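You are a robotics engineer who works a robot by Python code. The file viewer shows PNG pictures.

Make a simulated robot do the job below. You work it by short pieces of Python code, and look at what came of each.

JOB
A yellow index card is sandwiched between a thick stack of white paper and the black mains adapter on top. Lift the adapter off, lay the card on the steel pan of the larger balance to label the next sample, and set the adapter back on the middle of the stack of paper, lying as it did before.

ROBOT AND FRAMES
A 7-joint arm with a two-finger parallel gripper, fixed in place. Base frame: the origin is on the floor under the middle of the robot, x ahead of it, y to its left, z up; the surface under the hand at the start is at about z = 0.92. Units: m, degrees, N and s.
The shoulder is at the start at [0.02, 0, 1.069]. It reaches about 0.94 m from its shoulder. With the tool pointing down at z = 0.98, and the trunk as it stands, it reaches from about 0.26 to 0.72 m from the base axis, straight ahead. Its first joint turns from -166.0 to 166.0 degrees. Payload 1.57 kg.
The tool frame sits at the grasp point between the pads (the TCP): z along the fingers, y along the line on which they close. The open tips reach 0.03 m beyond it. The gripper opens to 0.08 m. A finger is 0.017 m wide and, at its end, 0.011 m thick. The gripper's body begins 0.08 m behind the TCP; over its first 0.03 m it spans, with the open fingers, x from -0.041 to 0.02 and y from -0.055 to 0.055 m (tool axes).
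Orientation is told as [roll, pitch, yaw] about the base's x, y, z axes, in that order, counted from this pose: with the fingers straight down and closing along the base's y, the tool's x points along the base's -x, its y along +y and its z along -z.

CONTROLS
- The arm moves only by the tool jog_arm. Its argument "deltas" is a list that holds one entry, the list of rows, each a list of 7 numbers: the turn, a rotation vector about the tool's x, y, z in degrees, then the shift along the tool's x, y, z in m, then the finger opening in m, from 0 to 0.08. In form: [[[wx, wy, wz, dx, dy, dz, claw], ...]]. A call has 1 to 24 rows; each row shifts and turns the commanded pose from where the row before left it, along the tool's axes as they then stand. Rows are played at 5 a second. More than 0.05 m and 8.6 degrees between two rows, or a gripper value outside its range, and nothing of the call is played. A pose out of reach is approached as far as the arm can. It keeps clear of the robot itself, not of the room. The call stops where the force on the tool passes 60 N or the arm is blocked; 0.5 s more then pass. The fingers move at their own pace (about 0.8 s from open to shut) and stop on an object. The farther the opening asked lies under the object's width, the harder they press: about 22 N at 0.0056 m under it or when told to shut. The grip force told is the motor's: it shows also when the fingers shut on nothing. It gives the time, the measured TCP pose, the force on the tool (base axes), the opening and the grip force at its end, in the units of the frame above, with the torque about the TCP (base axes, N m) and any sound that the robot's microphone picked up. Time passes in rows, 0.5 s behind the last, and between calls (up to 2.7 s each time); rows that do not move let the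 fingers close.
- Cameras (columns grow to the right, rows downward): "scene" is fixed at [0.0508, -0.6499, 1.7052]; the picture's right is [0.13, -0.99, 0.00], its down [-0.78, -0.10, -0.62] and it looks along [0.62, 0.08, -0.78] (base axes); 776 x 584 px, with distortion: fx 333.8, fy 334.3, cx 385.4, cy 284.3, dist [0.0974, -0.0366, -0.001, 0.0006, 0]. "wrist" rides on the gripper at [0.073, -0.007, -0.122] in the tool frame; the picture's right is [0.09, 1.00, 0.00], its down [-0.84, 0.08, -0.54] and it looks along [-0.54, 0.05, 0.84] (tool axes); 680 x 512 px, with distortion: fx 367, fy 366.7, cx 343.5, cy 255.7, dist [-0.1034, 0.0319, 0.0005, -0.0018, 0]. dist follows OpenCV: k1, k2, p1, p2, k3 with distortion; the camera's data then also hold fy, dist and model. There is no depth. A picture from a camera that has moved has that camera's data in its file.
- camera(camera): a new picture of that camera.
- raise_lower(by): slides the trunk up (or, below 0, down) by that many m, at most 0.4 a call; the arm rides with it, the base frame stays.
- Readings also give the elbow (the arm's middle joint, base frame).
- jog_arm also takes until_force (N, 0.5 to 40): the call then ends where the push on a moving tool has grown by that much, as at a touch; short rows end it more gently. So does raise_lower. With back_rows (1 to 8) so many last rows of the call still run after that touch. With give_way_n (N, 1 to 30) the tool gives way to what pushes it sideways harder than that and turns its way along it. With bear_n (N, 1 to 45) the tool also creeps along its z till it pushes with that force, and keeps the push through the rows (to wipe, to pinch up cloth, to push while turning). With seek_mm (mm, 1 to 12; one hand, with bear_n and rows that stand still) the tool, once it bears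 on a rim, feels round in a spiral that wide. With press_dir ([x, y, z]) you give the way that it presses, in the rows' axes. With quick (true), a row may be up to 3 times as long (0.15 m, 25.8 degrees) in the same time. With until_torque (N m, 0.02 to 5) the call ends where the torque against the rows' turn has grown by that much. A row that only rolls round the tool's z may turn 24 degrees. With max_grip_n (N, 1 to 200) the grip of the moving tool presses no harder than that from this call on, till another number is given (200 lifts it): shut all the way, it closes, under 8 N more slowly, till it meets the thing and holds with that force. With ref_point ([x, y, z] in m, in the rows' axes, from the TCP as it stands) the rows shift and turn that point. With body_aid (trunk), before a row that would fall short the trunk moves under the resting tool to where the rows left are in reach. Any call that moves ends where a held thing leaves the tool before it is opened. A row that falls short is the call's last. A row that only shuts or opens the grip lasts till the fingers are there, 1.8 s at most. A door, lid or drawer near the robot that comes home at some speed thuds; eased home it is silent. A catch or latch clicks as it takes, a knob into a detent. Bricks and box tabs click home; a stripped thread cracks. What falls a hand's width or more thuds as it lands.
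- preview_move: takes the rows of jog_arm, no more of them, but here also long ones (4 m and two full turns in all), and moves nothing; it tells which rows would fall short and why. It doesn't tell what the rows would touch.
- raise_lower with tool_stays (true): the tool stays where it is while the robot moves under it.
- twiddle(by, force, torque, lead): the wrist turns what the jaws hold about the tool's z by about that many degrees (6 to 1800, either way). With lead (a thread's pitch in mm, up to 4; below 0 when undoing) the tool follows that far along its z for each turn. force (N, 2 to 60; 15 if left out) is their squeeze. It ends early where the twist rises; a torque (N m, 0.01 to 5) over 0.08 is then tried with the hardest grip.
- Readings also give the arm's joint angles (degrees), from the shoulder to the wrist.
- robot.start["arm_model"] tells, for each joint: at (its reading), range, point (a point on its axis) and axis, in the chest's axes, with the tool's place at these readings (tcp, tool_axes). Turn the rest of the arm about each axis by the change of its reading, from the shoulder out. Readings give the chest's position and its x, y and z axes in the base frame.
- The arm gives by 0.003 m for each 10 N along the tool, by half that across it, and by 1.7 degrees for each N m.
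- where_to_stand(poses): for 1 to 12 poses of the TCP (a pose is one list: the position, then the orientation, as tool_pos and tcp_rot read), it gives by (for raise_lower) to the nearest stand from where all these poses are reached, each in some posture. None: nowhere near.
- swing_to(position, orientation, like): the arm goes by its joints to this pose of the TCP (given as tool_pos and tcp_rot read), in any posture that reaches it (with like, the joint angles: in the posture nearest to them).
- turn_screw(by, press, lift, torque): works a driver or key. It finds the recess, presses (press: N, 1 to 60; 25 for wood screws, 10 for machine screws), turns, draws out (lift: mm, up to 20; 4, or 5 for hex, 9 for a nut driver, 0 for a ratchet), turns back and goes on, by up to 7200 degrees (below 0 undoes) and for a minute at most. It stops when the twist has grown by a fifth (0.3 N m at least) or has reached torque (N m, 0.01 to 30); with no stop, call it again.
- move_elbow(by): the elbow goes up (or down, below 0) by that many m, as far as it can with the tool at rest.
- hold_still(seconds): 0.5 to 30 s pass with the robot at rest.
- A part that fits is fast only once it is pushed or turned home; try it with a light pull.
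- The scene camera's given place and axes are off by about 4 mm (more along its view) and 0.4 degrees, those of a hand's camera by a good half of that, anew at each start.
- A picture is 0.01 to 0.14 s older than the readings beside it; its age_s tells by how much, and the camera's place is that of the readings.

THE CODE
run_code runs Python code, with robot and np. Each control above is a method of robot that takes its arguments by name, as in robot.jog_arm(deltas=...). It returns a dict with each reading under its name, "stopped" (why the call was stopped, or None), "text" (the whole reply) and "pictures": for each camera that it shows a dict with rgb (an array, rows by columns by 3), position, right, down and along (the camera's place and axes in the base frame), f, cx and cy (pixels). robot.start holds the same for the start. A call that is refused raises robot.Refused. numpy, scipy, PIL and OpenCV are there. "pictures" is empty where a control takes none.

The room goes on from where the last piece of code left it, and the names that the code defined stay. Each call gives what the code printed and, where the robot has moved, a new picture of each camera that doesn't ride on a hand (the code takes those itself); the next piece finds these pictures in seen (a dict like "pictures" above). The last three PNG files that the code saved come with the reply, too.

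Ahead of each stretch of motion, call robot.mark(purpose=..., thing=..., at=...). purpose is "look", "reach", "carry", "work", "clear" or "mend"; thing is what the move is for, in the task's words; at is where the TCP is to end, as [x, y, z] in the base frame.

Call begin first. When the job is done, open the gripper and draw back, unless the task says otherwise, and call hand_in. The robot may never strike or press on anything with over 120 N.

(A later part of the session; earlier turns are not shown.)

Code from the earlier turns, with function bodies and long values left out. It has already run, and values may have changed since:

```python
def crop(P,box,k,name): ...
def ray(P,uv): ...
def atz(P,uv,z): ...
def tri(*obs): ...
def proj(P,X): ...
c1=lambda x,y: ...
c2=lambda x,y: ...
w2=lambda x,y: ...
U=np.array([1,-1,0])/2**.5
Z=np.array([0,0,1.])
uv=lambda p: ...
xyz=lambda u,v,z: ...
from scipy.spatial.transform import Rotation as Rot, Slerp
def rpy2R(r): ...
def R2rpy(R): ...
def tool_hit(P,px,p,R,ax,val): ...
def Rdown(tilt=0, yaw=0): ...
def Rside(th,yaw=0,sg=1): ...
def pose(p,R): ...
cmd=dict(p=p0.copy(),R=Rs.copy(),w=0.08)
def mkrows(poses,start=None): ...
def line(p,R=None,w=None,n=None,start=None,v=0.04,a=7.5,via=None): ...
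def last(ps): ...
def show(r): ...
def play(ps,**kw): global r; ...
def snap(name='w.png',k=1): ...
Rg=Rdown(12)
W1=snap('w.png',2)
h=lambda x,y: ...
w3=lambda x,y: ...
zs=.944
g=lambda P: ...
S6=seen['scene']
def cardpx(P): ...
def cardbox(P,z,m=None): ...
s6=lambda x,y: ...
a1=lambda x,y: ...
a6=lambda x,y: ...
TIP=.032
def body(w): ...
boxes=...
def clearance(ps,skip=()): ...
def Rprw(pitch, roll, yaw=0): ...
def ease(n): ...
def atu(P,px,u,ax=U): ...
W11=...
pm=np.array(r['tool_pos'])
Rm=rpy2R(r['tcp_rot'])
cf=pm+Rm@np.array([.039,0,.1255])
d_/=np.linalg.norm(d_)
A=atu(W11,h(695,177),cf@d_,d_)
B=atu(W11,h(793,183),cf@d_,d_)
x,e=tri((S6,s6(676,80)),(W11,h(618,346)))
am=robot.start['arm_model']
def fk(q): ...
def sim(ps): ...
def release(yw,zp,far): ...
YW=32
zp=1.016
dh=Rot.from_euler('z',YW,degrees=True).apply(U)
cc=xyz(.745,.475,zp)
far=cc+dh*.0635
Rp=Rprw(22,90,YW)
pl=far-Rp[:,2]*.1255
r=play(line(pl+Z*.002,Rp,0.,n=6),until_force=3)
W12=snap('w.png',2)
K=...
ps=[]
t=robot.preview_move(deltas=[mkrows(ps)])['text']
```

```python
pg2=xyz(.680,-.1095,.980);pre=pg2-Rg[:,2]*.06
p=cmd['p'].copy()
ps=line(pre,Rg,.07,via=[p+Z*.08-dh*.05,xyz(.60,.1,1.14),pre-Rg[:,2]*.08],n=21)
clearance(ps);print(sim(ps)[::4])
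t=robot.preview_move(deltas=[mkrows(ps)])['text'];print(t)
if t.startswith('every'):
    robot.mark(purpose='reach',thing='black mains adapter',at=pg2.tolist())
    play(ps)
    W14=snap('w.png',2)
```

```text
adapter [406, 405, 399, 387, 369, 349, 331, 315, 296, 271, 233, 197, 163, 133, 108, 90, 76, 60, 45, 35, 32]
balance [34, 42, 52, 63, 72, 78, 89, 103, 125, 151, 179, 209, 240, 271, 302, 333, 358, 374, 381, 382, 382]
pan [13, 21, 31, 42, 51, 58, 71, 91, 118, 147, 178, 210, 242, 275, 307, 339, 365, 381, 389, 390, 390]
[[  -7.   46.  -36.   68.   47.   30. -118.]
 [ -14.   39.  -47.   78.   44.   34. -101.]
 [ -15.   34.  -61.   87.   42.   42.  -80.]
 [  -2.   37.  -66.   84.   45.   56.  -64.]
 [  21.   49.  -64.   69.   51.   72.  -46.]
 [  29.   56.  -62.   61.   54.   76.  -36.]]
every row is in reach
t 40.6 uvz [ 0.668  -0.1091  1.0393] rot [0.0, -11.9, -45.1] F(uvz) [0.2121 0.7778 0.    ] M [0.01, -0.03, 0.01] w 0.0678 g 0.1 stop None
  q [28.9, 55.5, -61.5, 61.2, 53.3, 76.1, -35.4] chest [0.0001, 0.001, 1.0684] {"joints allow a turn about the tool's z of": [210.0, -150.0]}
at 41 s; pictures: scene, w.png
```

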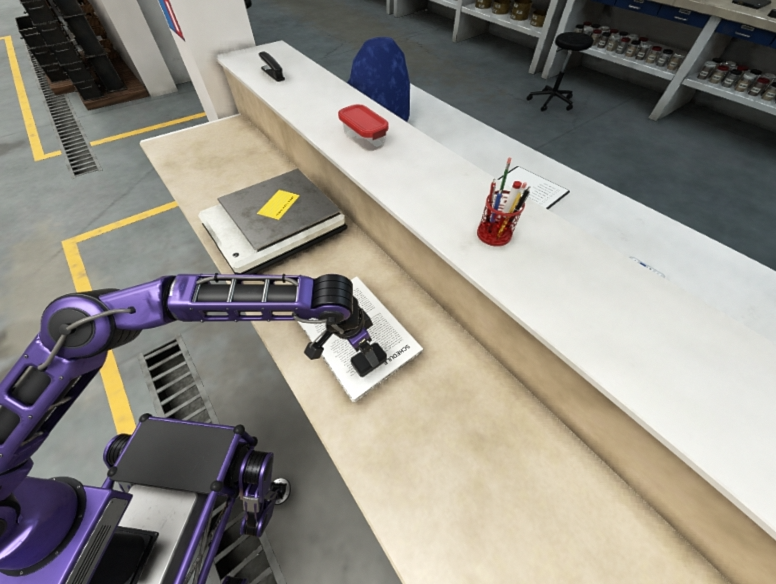

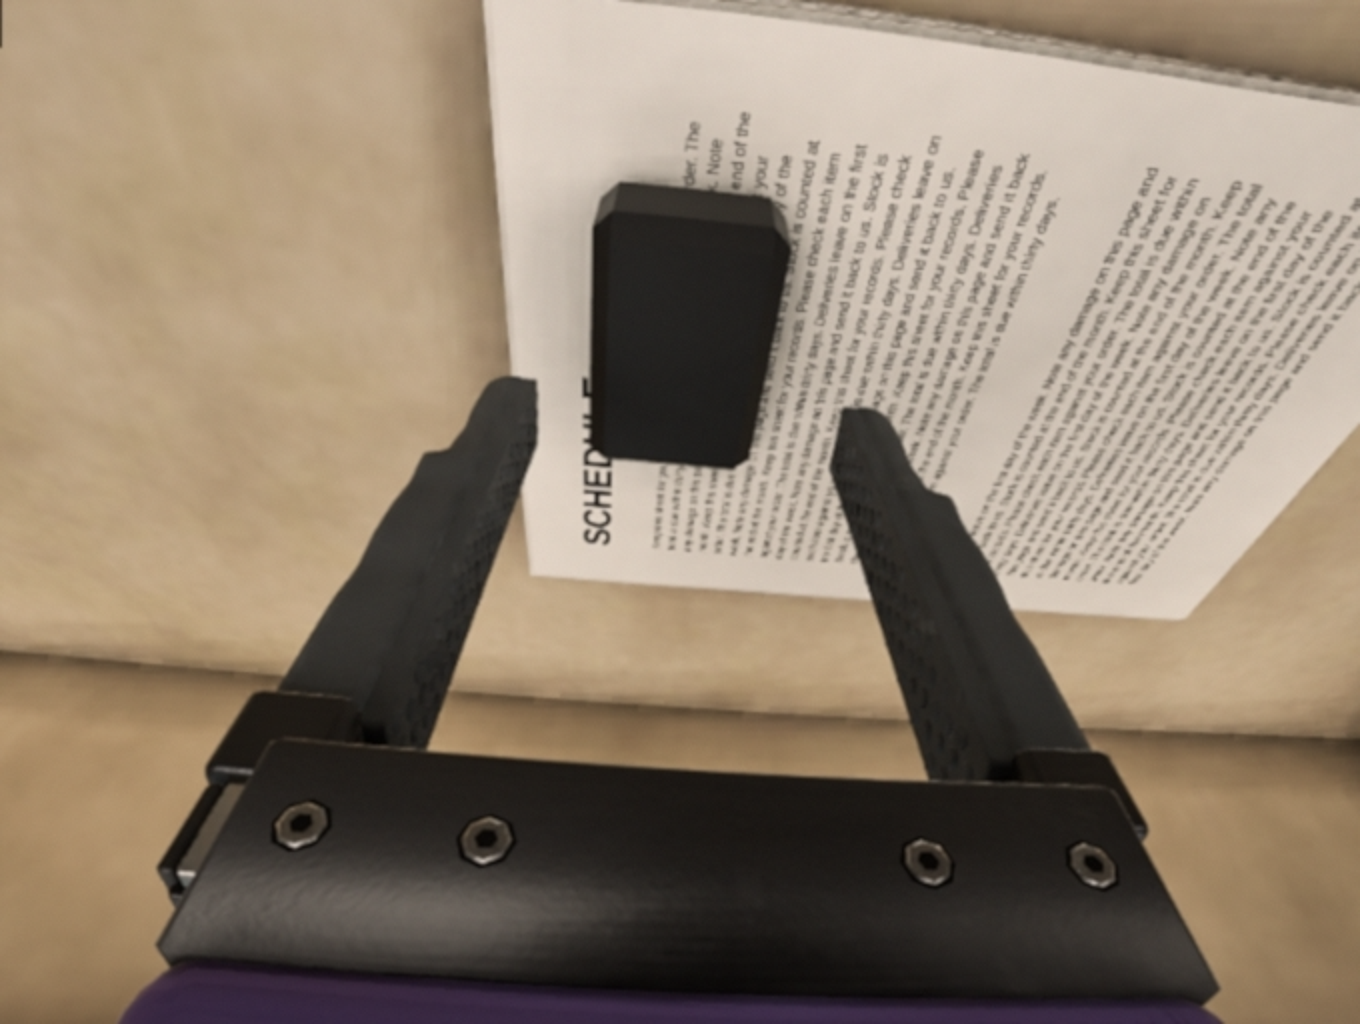

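```python
n_=np.array([uv(atz(W14,h(*a),.969)) for a in [(612,211),(772,227),(733,468),(606,458)]]);o_=np.array([uv(atz(W1,h(*a),.969)) for a in [(606,217),(768,232),(731,471),(605,462)]])
print(n_,n_.mean(0),o_.mean(0))
print('stack',np.array([uv(atz(W14,h(*a),zs)) for a in [(531,575),(1188,619),(620,0),(1358,104)]]))
pg2=xyz(.6775,-.1097,.980)
robot.mark(purpose='reach',thing='black mains adapter',at=pg2.tolist())
ps=line(pg2,Rg,.064,n=6)+[(pg2,Rg,0.)]*3
play(ps,max_grip_n=200)
W15=snap('w.png',2)
```

```text
[[ 0.6433 -0.129   0.969 ]
 [ 0.6434 -0.09    0.969 ]
 [ 0.722  -0.0894  0.969 ]
 [ 0.7222 -0.1294  0.969 ]] [ 0.6827 -0.1095  0.969 ] [ 0.7083 -0.0131  0.969 ]
stack [[ 0.8121 -0.1627  0.944 ]
 [ 0.8112  0.1354  0.944 ]
 [ 0.6022 -0.1306  0.944 ]
 [ 0.6023  0.0579  0.944 ]]
t 42.9 uvz [ 0.6782 -0.1077  0.9799] rot [0.0, -11.9, -45.1] F(uvz) [0.0707 0.0707 0.3   ] M [-0.03, 0.0, 0.0] w 0.0495 g 21.9 stop None
  q [29.0, 60.0, -59.8, 63.2, 56.5, 71.0, -37.1] chest [-0.0003, -0.0008, 1.0706] {'mean force': [-0.42, 0.03, 0.28], "joints allow a turn about the tool's z of": [210.0, -180.0]}
at 43 s; pictures: scene, w.png
```

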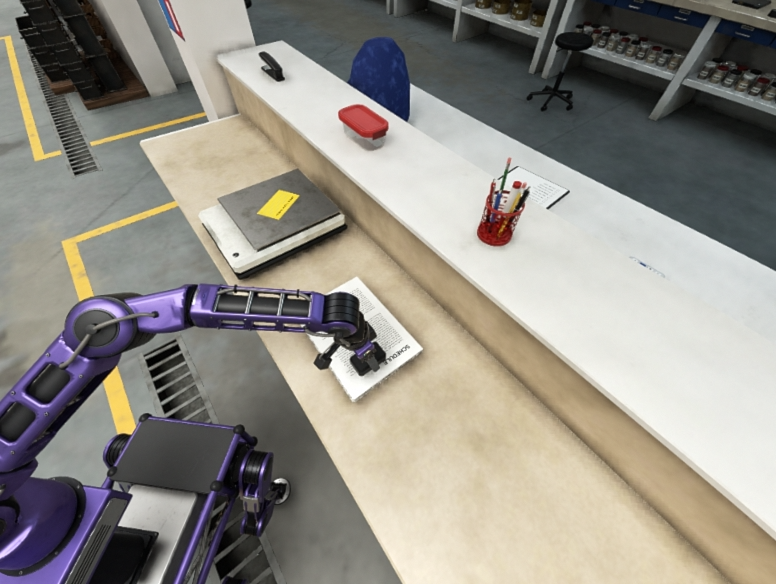

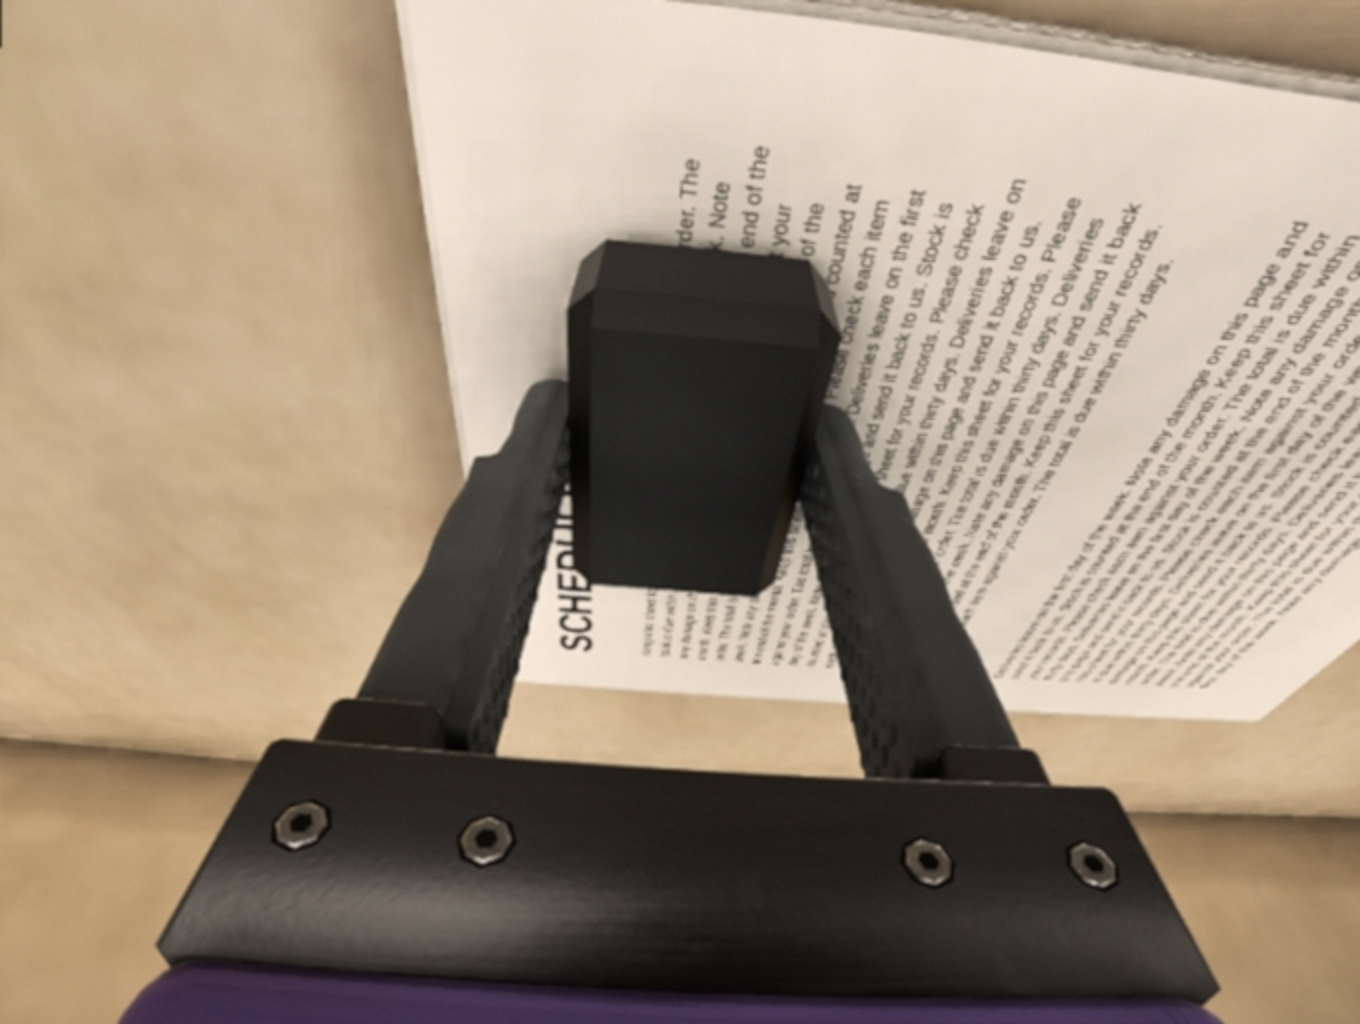

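```python
pd=xyz(.7022,-.0138,.980)
robot.mark(purpose='carry',thing='black mains adapter',at=pd.tolist())
r=play(line(pd+Z*.005,Rg,0.,via=[pg2+Z*.028,pd+Z*.028],n=10))
W16=snap('w16.png',1)
if not r['stopped']:
    r=play([(pd+Z*(.005-.0015*i),Rg,0.) for i in range(1,7)],until_force=3.5)
W17=snap('w.png',2)
```

```text
t 45.4 uvz [ 0.7035 -0.0112  0.9854] rot [0.0, -11.9, -45.1] F(uvz) [ 0.3536 -0.495  -1.1   ] M [-0.02, -0.02, 0.05] w 0.0495 g 22.0 stop None
  q [22.3, 62.1, -60.6, 57.5, 55.9, 72.8, -26.0] chest [-0.0002, -0.0009, 1.0707] {"joints allow a turn about the tool's z of": [200.0, -160.0]}
t: 47.1
tool_pos: [0.4881, -0.5058, 0.9797]
tcp_rot: [0.0, -11.9, -45.1]
ft_force: [-0.6, -0.1, 0.6]
moment: [0.01, 0.0, -0.02]
width: 0.0495
grasp_force: 22.0
joint angles: [22.2, 62.3, -60.3, 58.0, 55.9, 72.0, -26.2]
elbow: [0.3104, -0.1523, 1.2224]
joints allow a turn about the tool's z of: [200.0, -180.0]
trunk travel left (down, up): [-0.085, 0.03]
chest position: [-0.0003, -0.0008, 1.0707]
chest axes: [[1.0, 0.0, 0.0], [0.0, 1.0, 0.0], [0.0, 0.0, 1.0]]
stopped in row 6: the force on the tool changed by as much as was asked; the commanded pose now lies on the row's line, as far along as the tool got
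t 47.1 uvz [ 0.7028 -0.0125  0.9797] rot [0.0, -11.9, -45.1] F(uvz) [-0.3536 -0.495   0.6   ] M [0.01, 0.0, -0.02] w 0.0495 g 22.0 stop stopped in row 6: the force on the tool changed by as much as was asked; the commanded pose now lies on the row's line, as far along as the tool got
  q [22.2, 62.3, -60.3, 58.0, 55.9, 72.0, -26.2] chest [-0.0003, -0.0008, 1.0707] {"joints allow a turn about the tool's z of": [200.0, -180.0], 'stopped in row 6': "the force on the tool changed by as much as was asked; the commanded pose now lies on the row's line, as far along as the tool got"}
at 47 s; pictures: scene, w16.png, w.png
```

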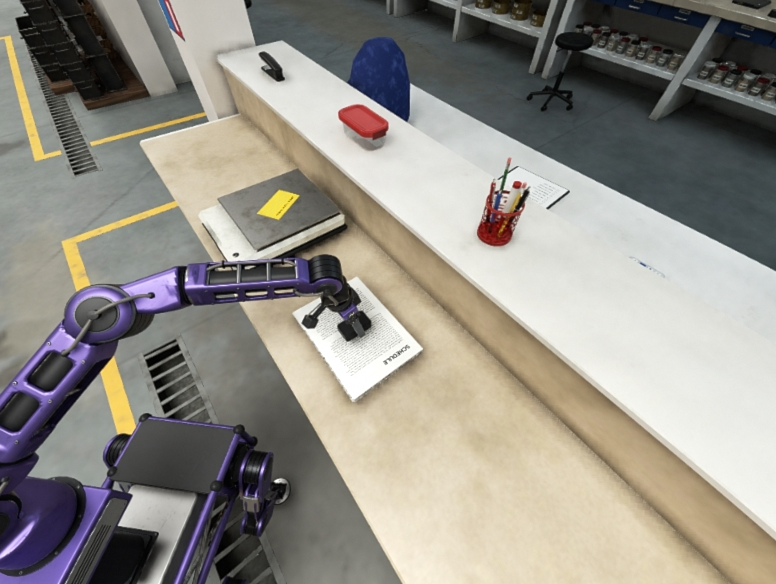

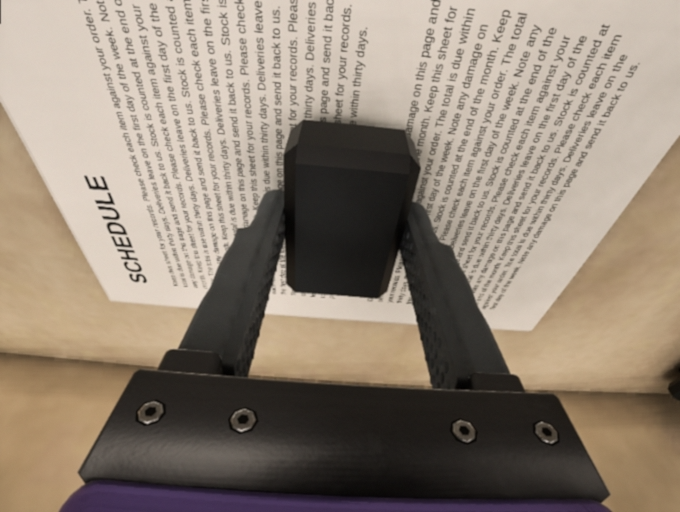

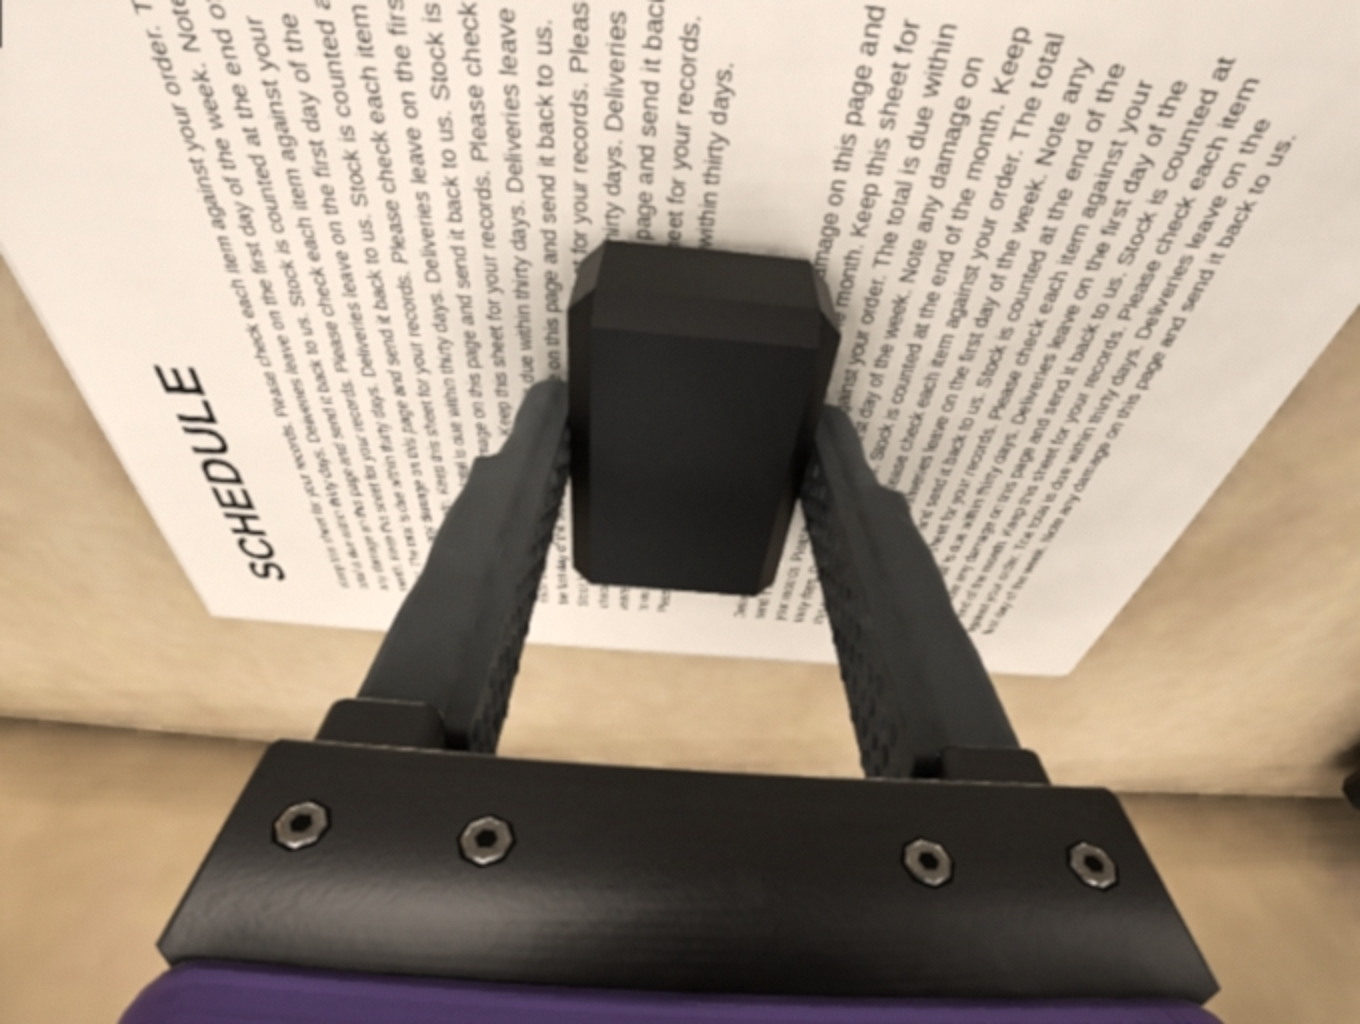

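```python
p=cmd['p'].copy();R=cmd['R'].copy();pf=xyz(.61,-.0125,1.13)
robot.mark(purpose='clear',thing='black mains adapter',at=pf.tolist())
op=[(p,R,.075)]*2
play(op+line(pf,R,.08,start=last(op),via=[p-R[:,2]*.09],n=8))
W18=snap('w.png',2)
S18=robot.camera(camera='scene')['pictures']['scene'];crop(S18,(180,150,450,420),4,'c1.png')
```

```text
t 49.8 uvz [ 0.6099 -0.0115  1.1291] rot [0.0, -11.9, -45.0] F(uvz) [0.6364 0.2121 0.4   ] M [0.02, -0.03, -0.04] w 0.0783 g 0.0 stop None
  q [10.2, 43.0, -69.1, 72.0, 45.2, 79.1, -28.4] chest [-0.0003, -0.0008, 1.0701] {"joints allow a turn about the tool's z of": [210.0, -160.0]}
at 50 s; pictures: scene, w.png, c1.png
```

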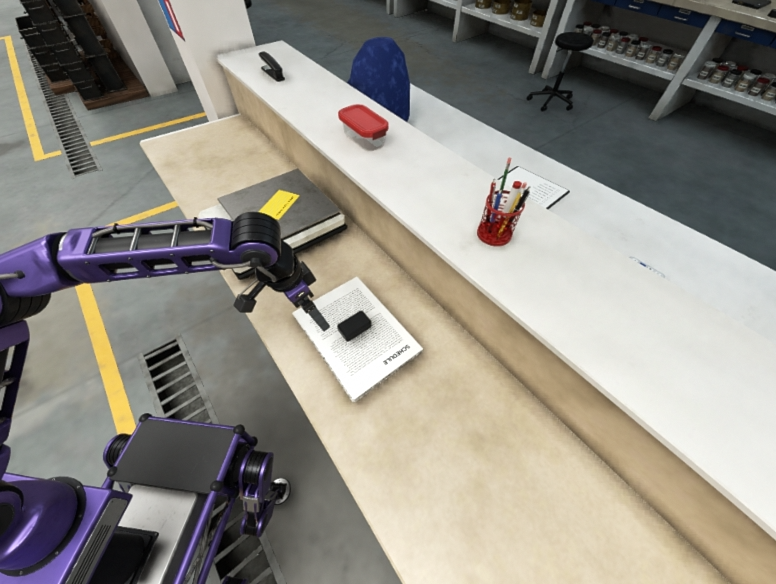

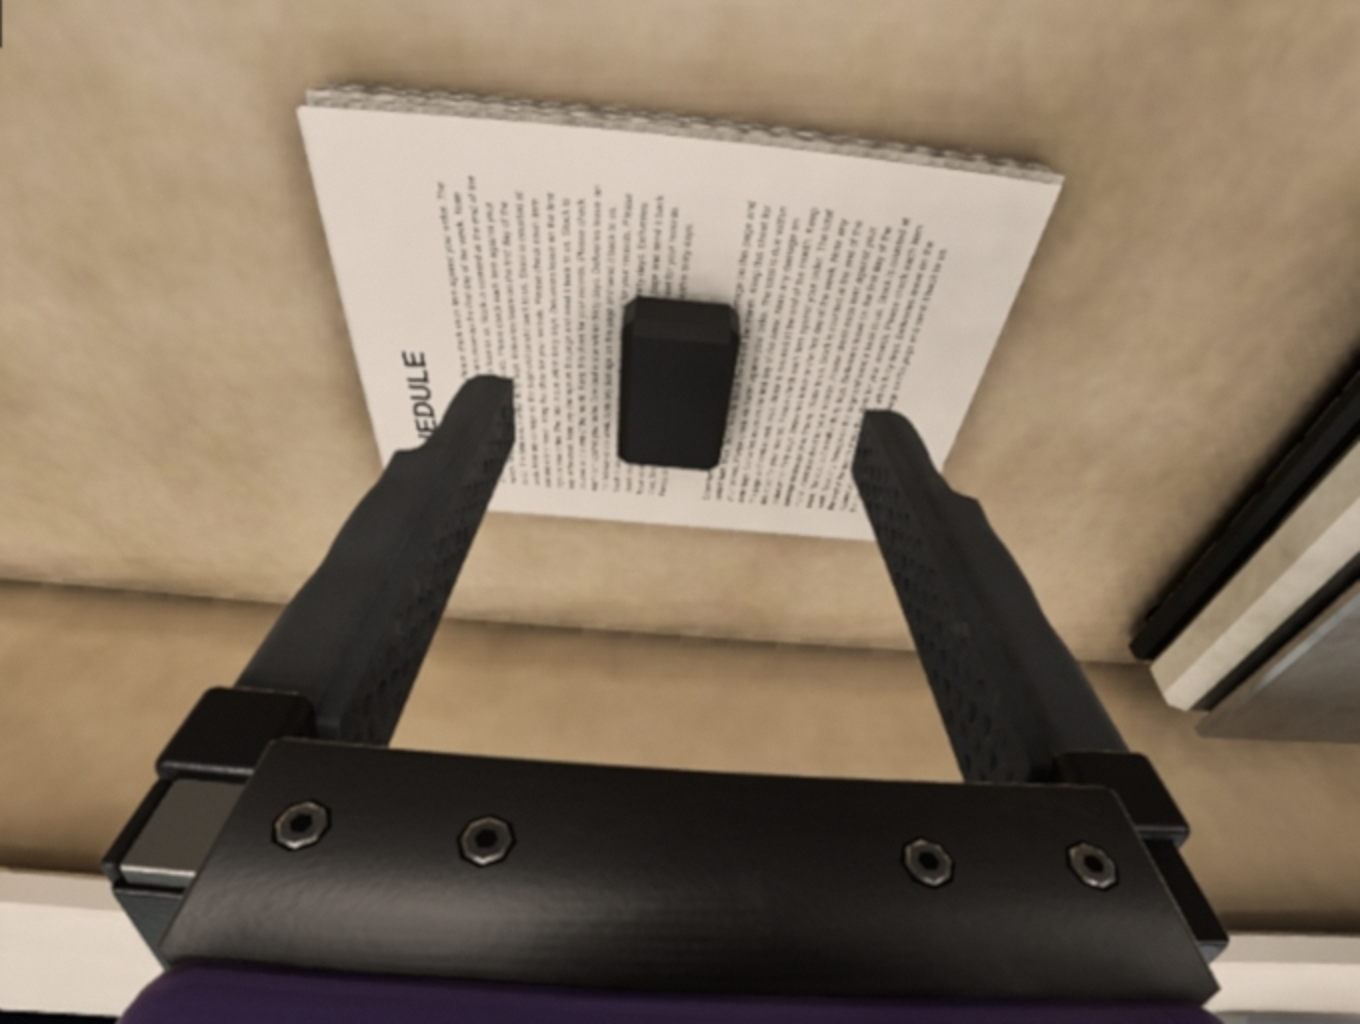

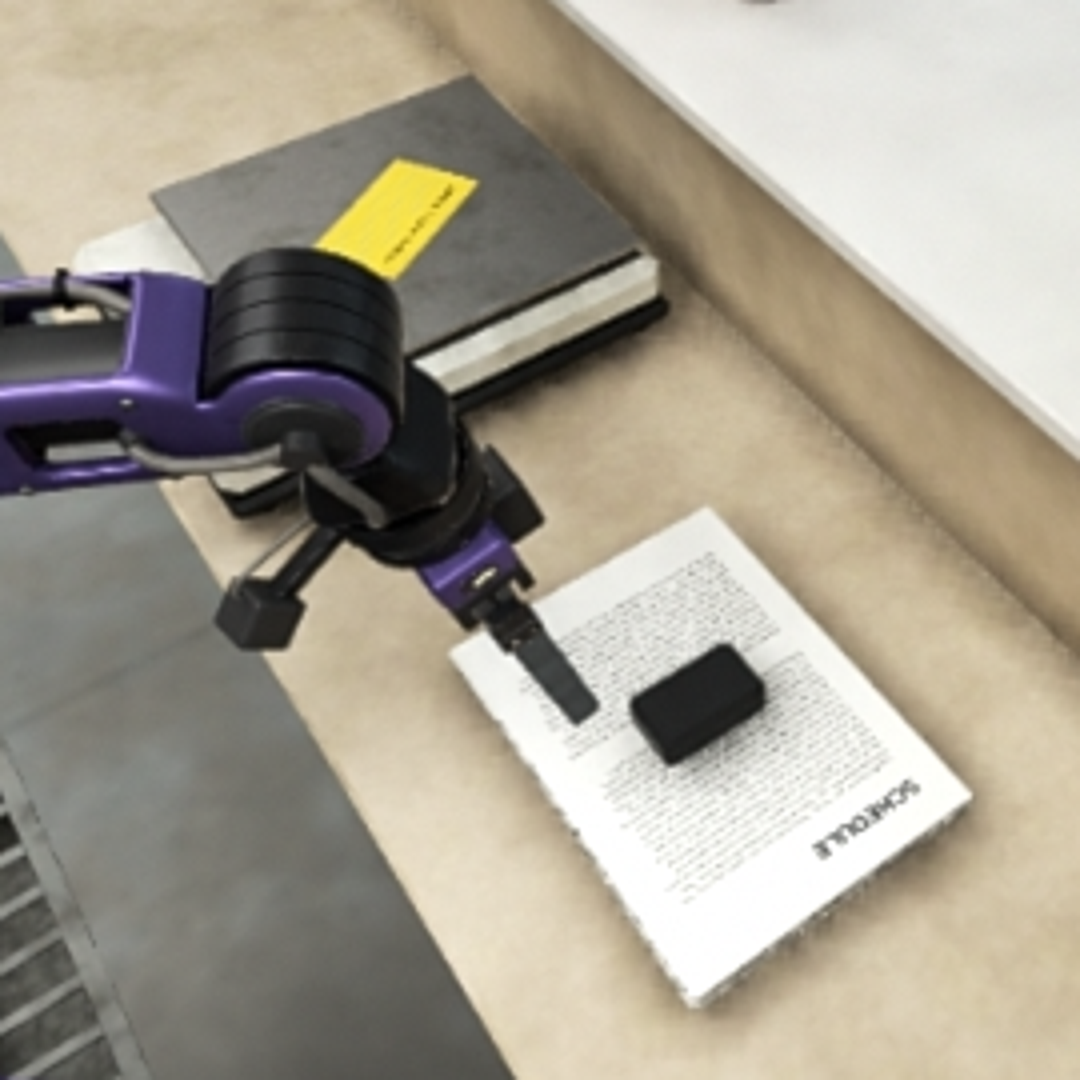

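Request:
hand_in()

```text
Handed in.
```

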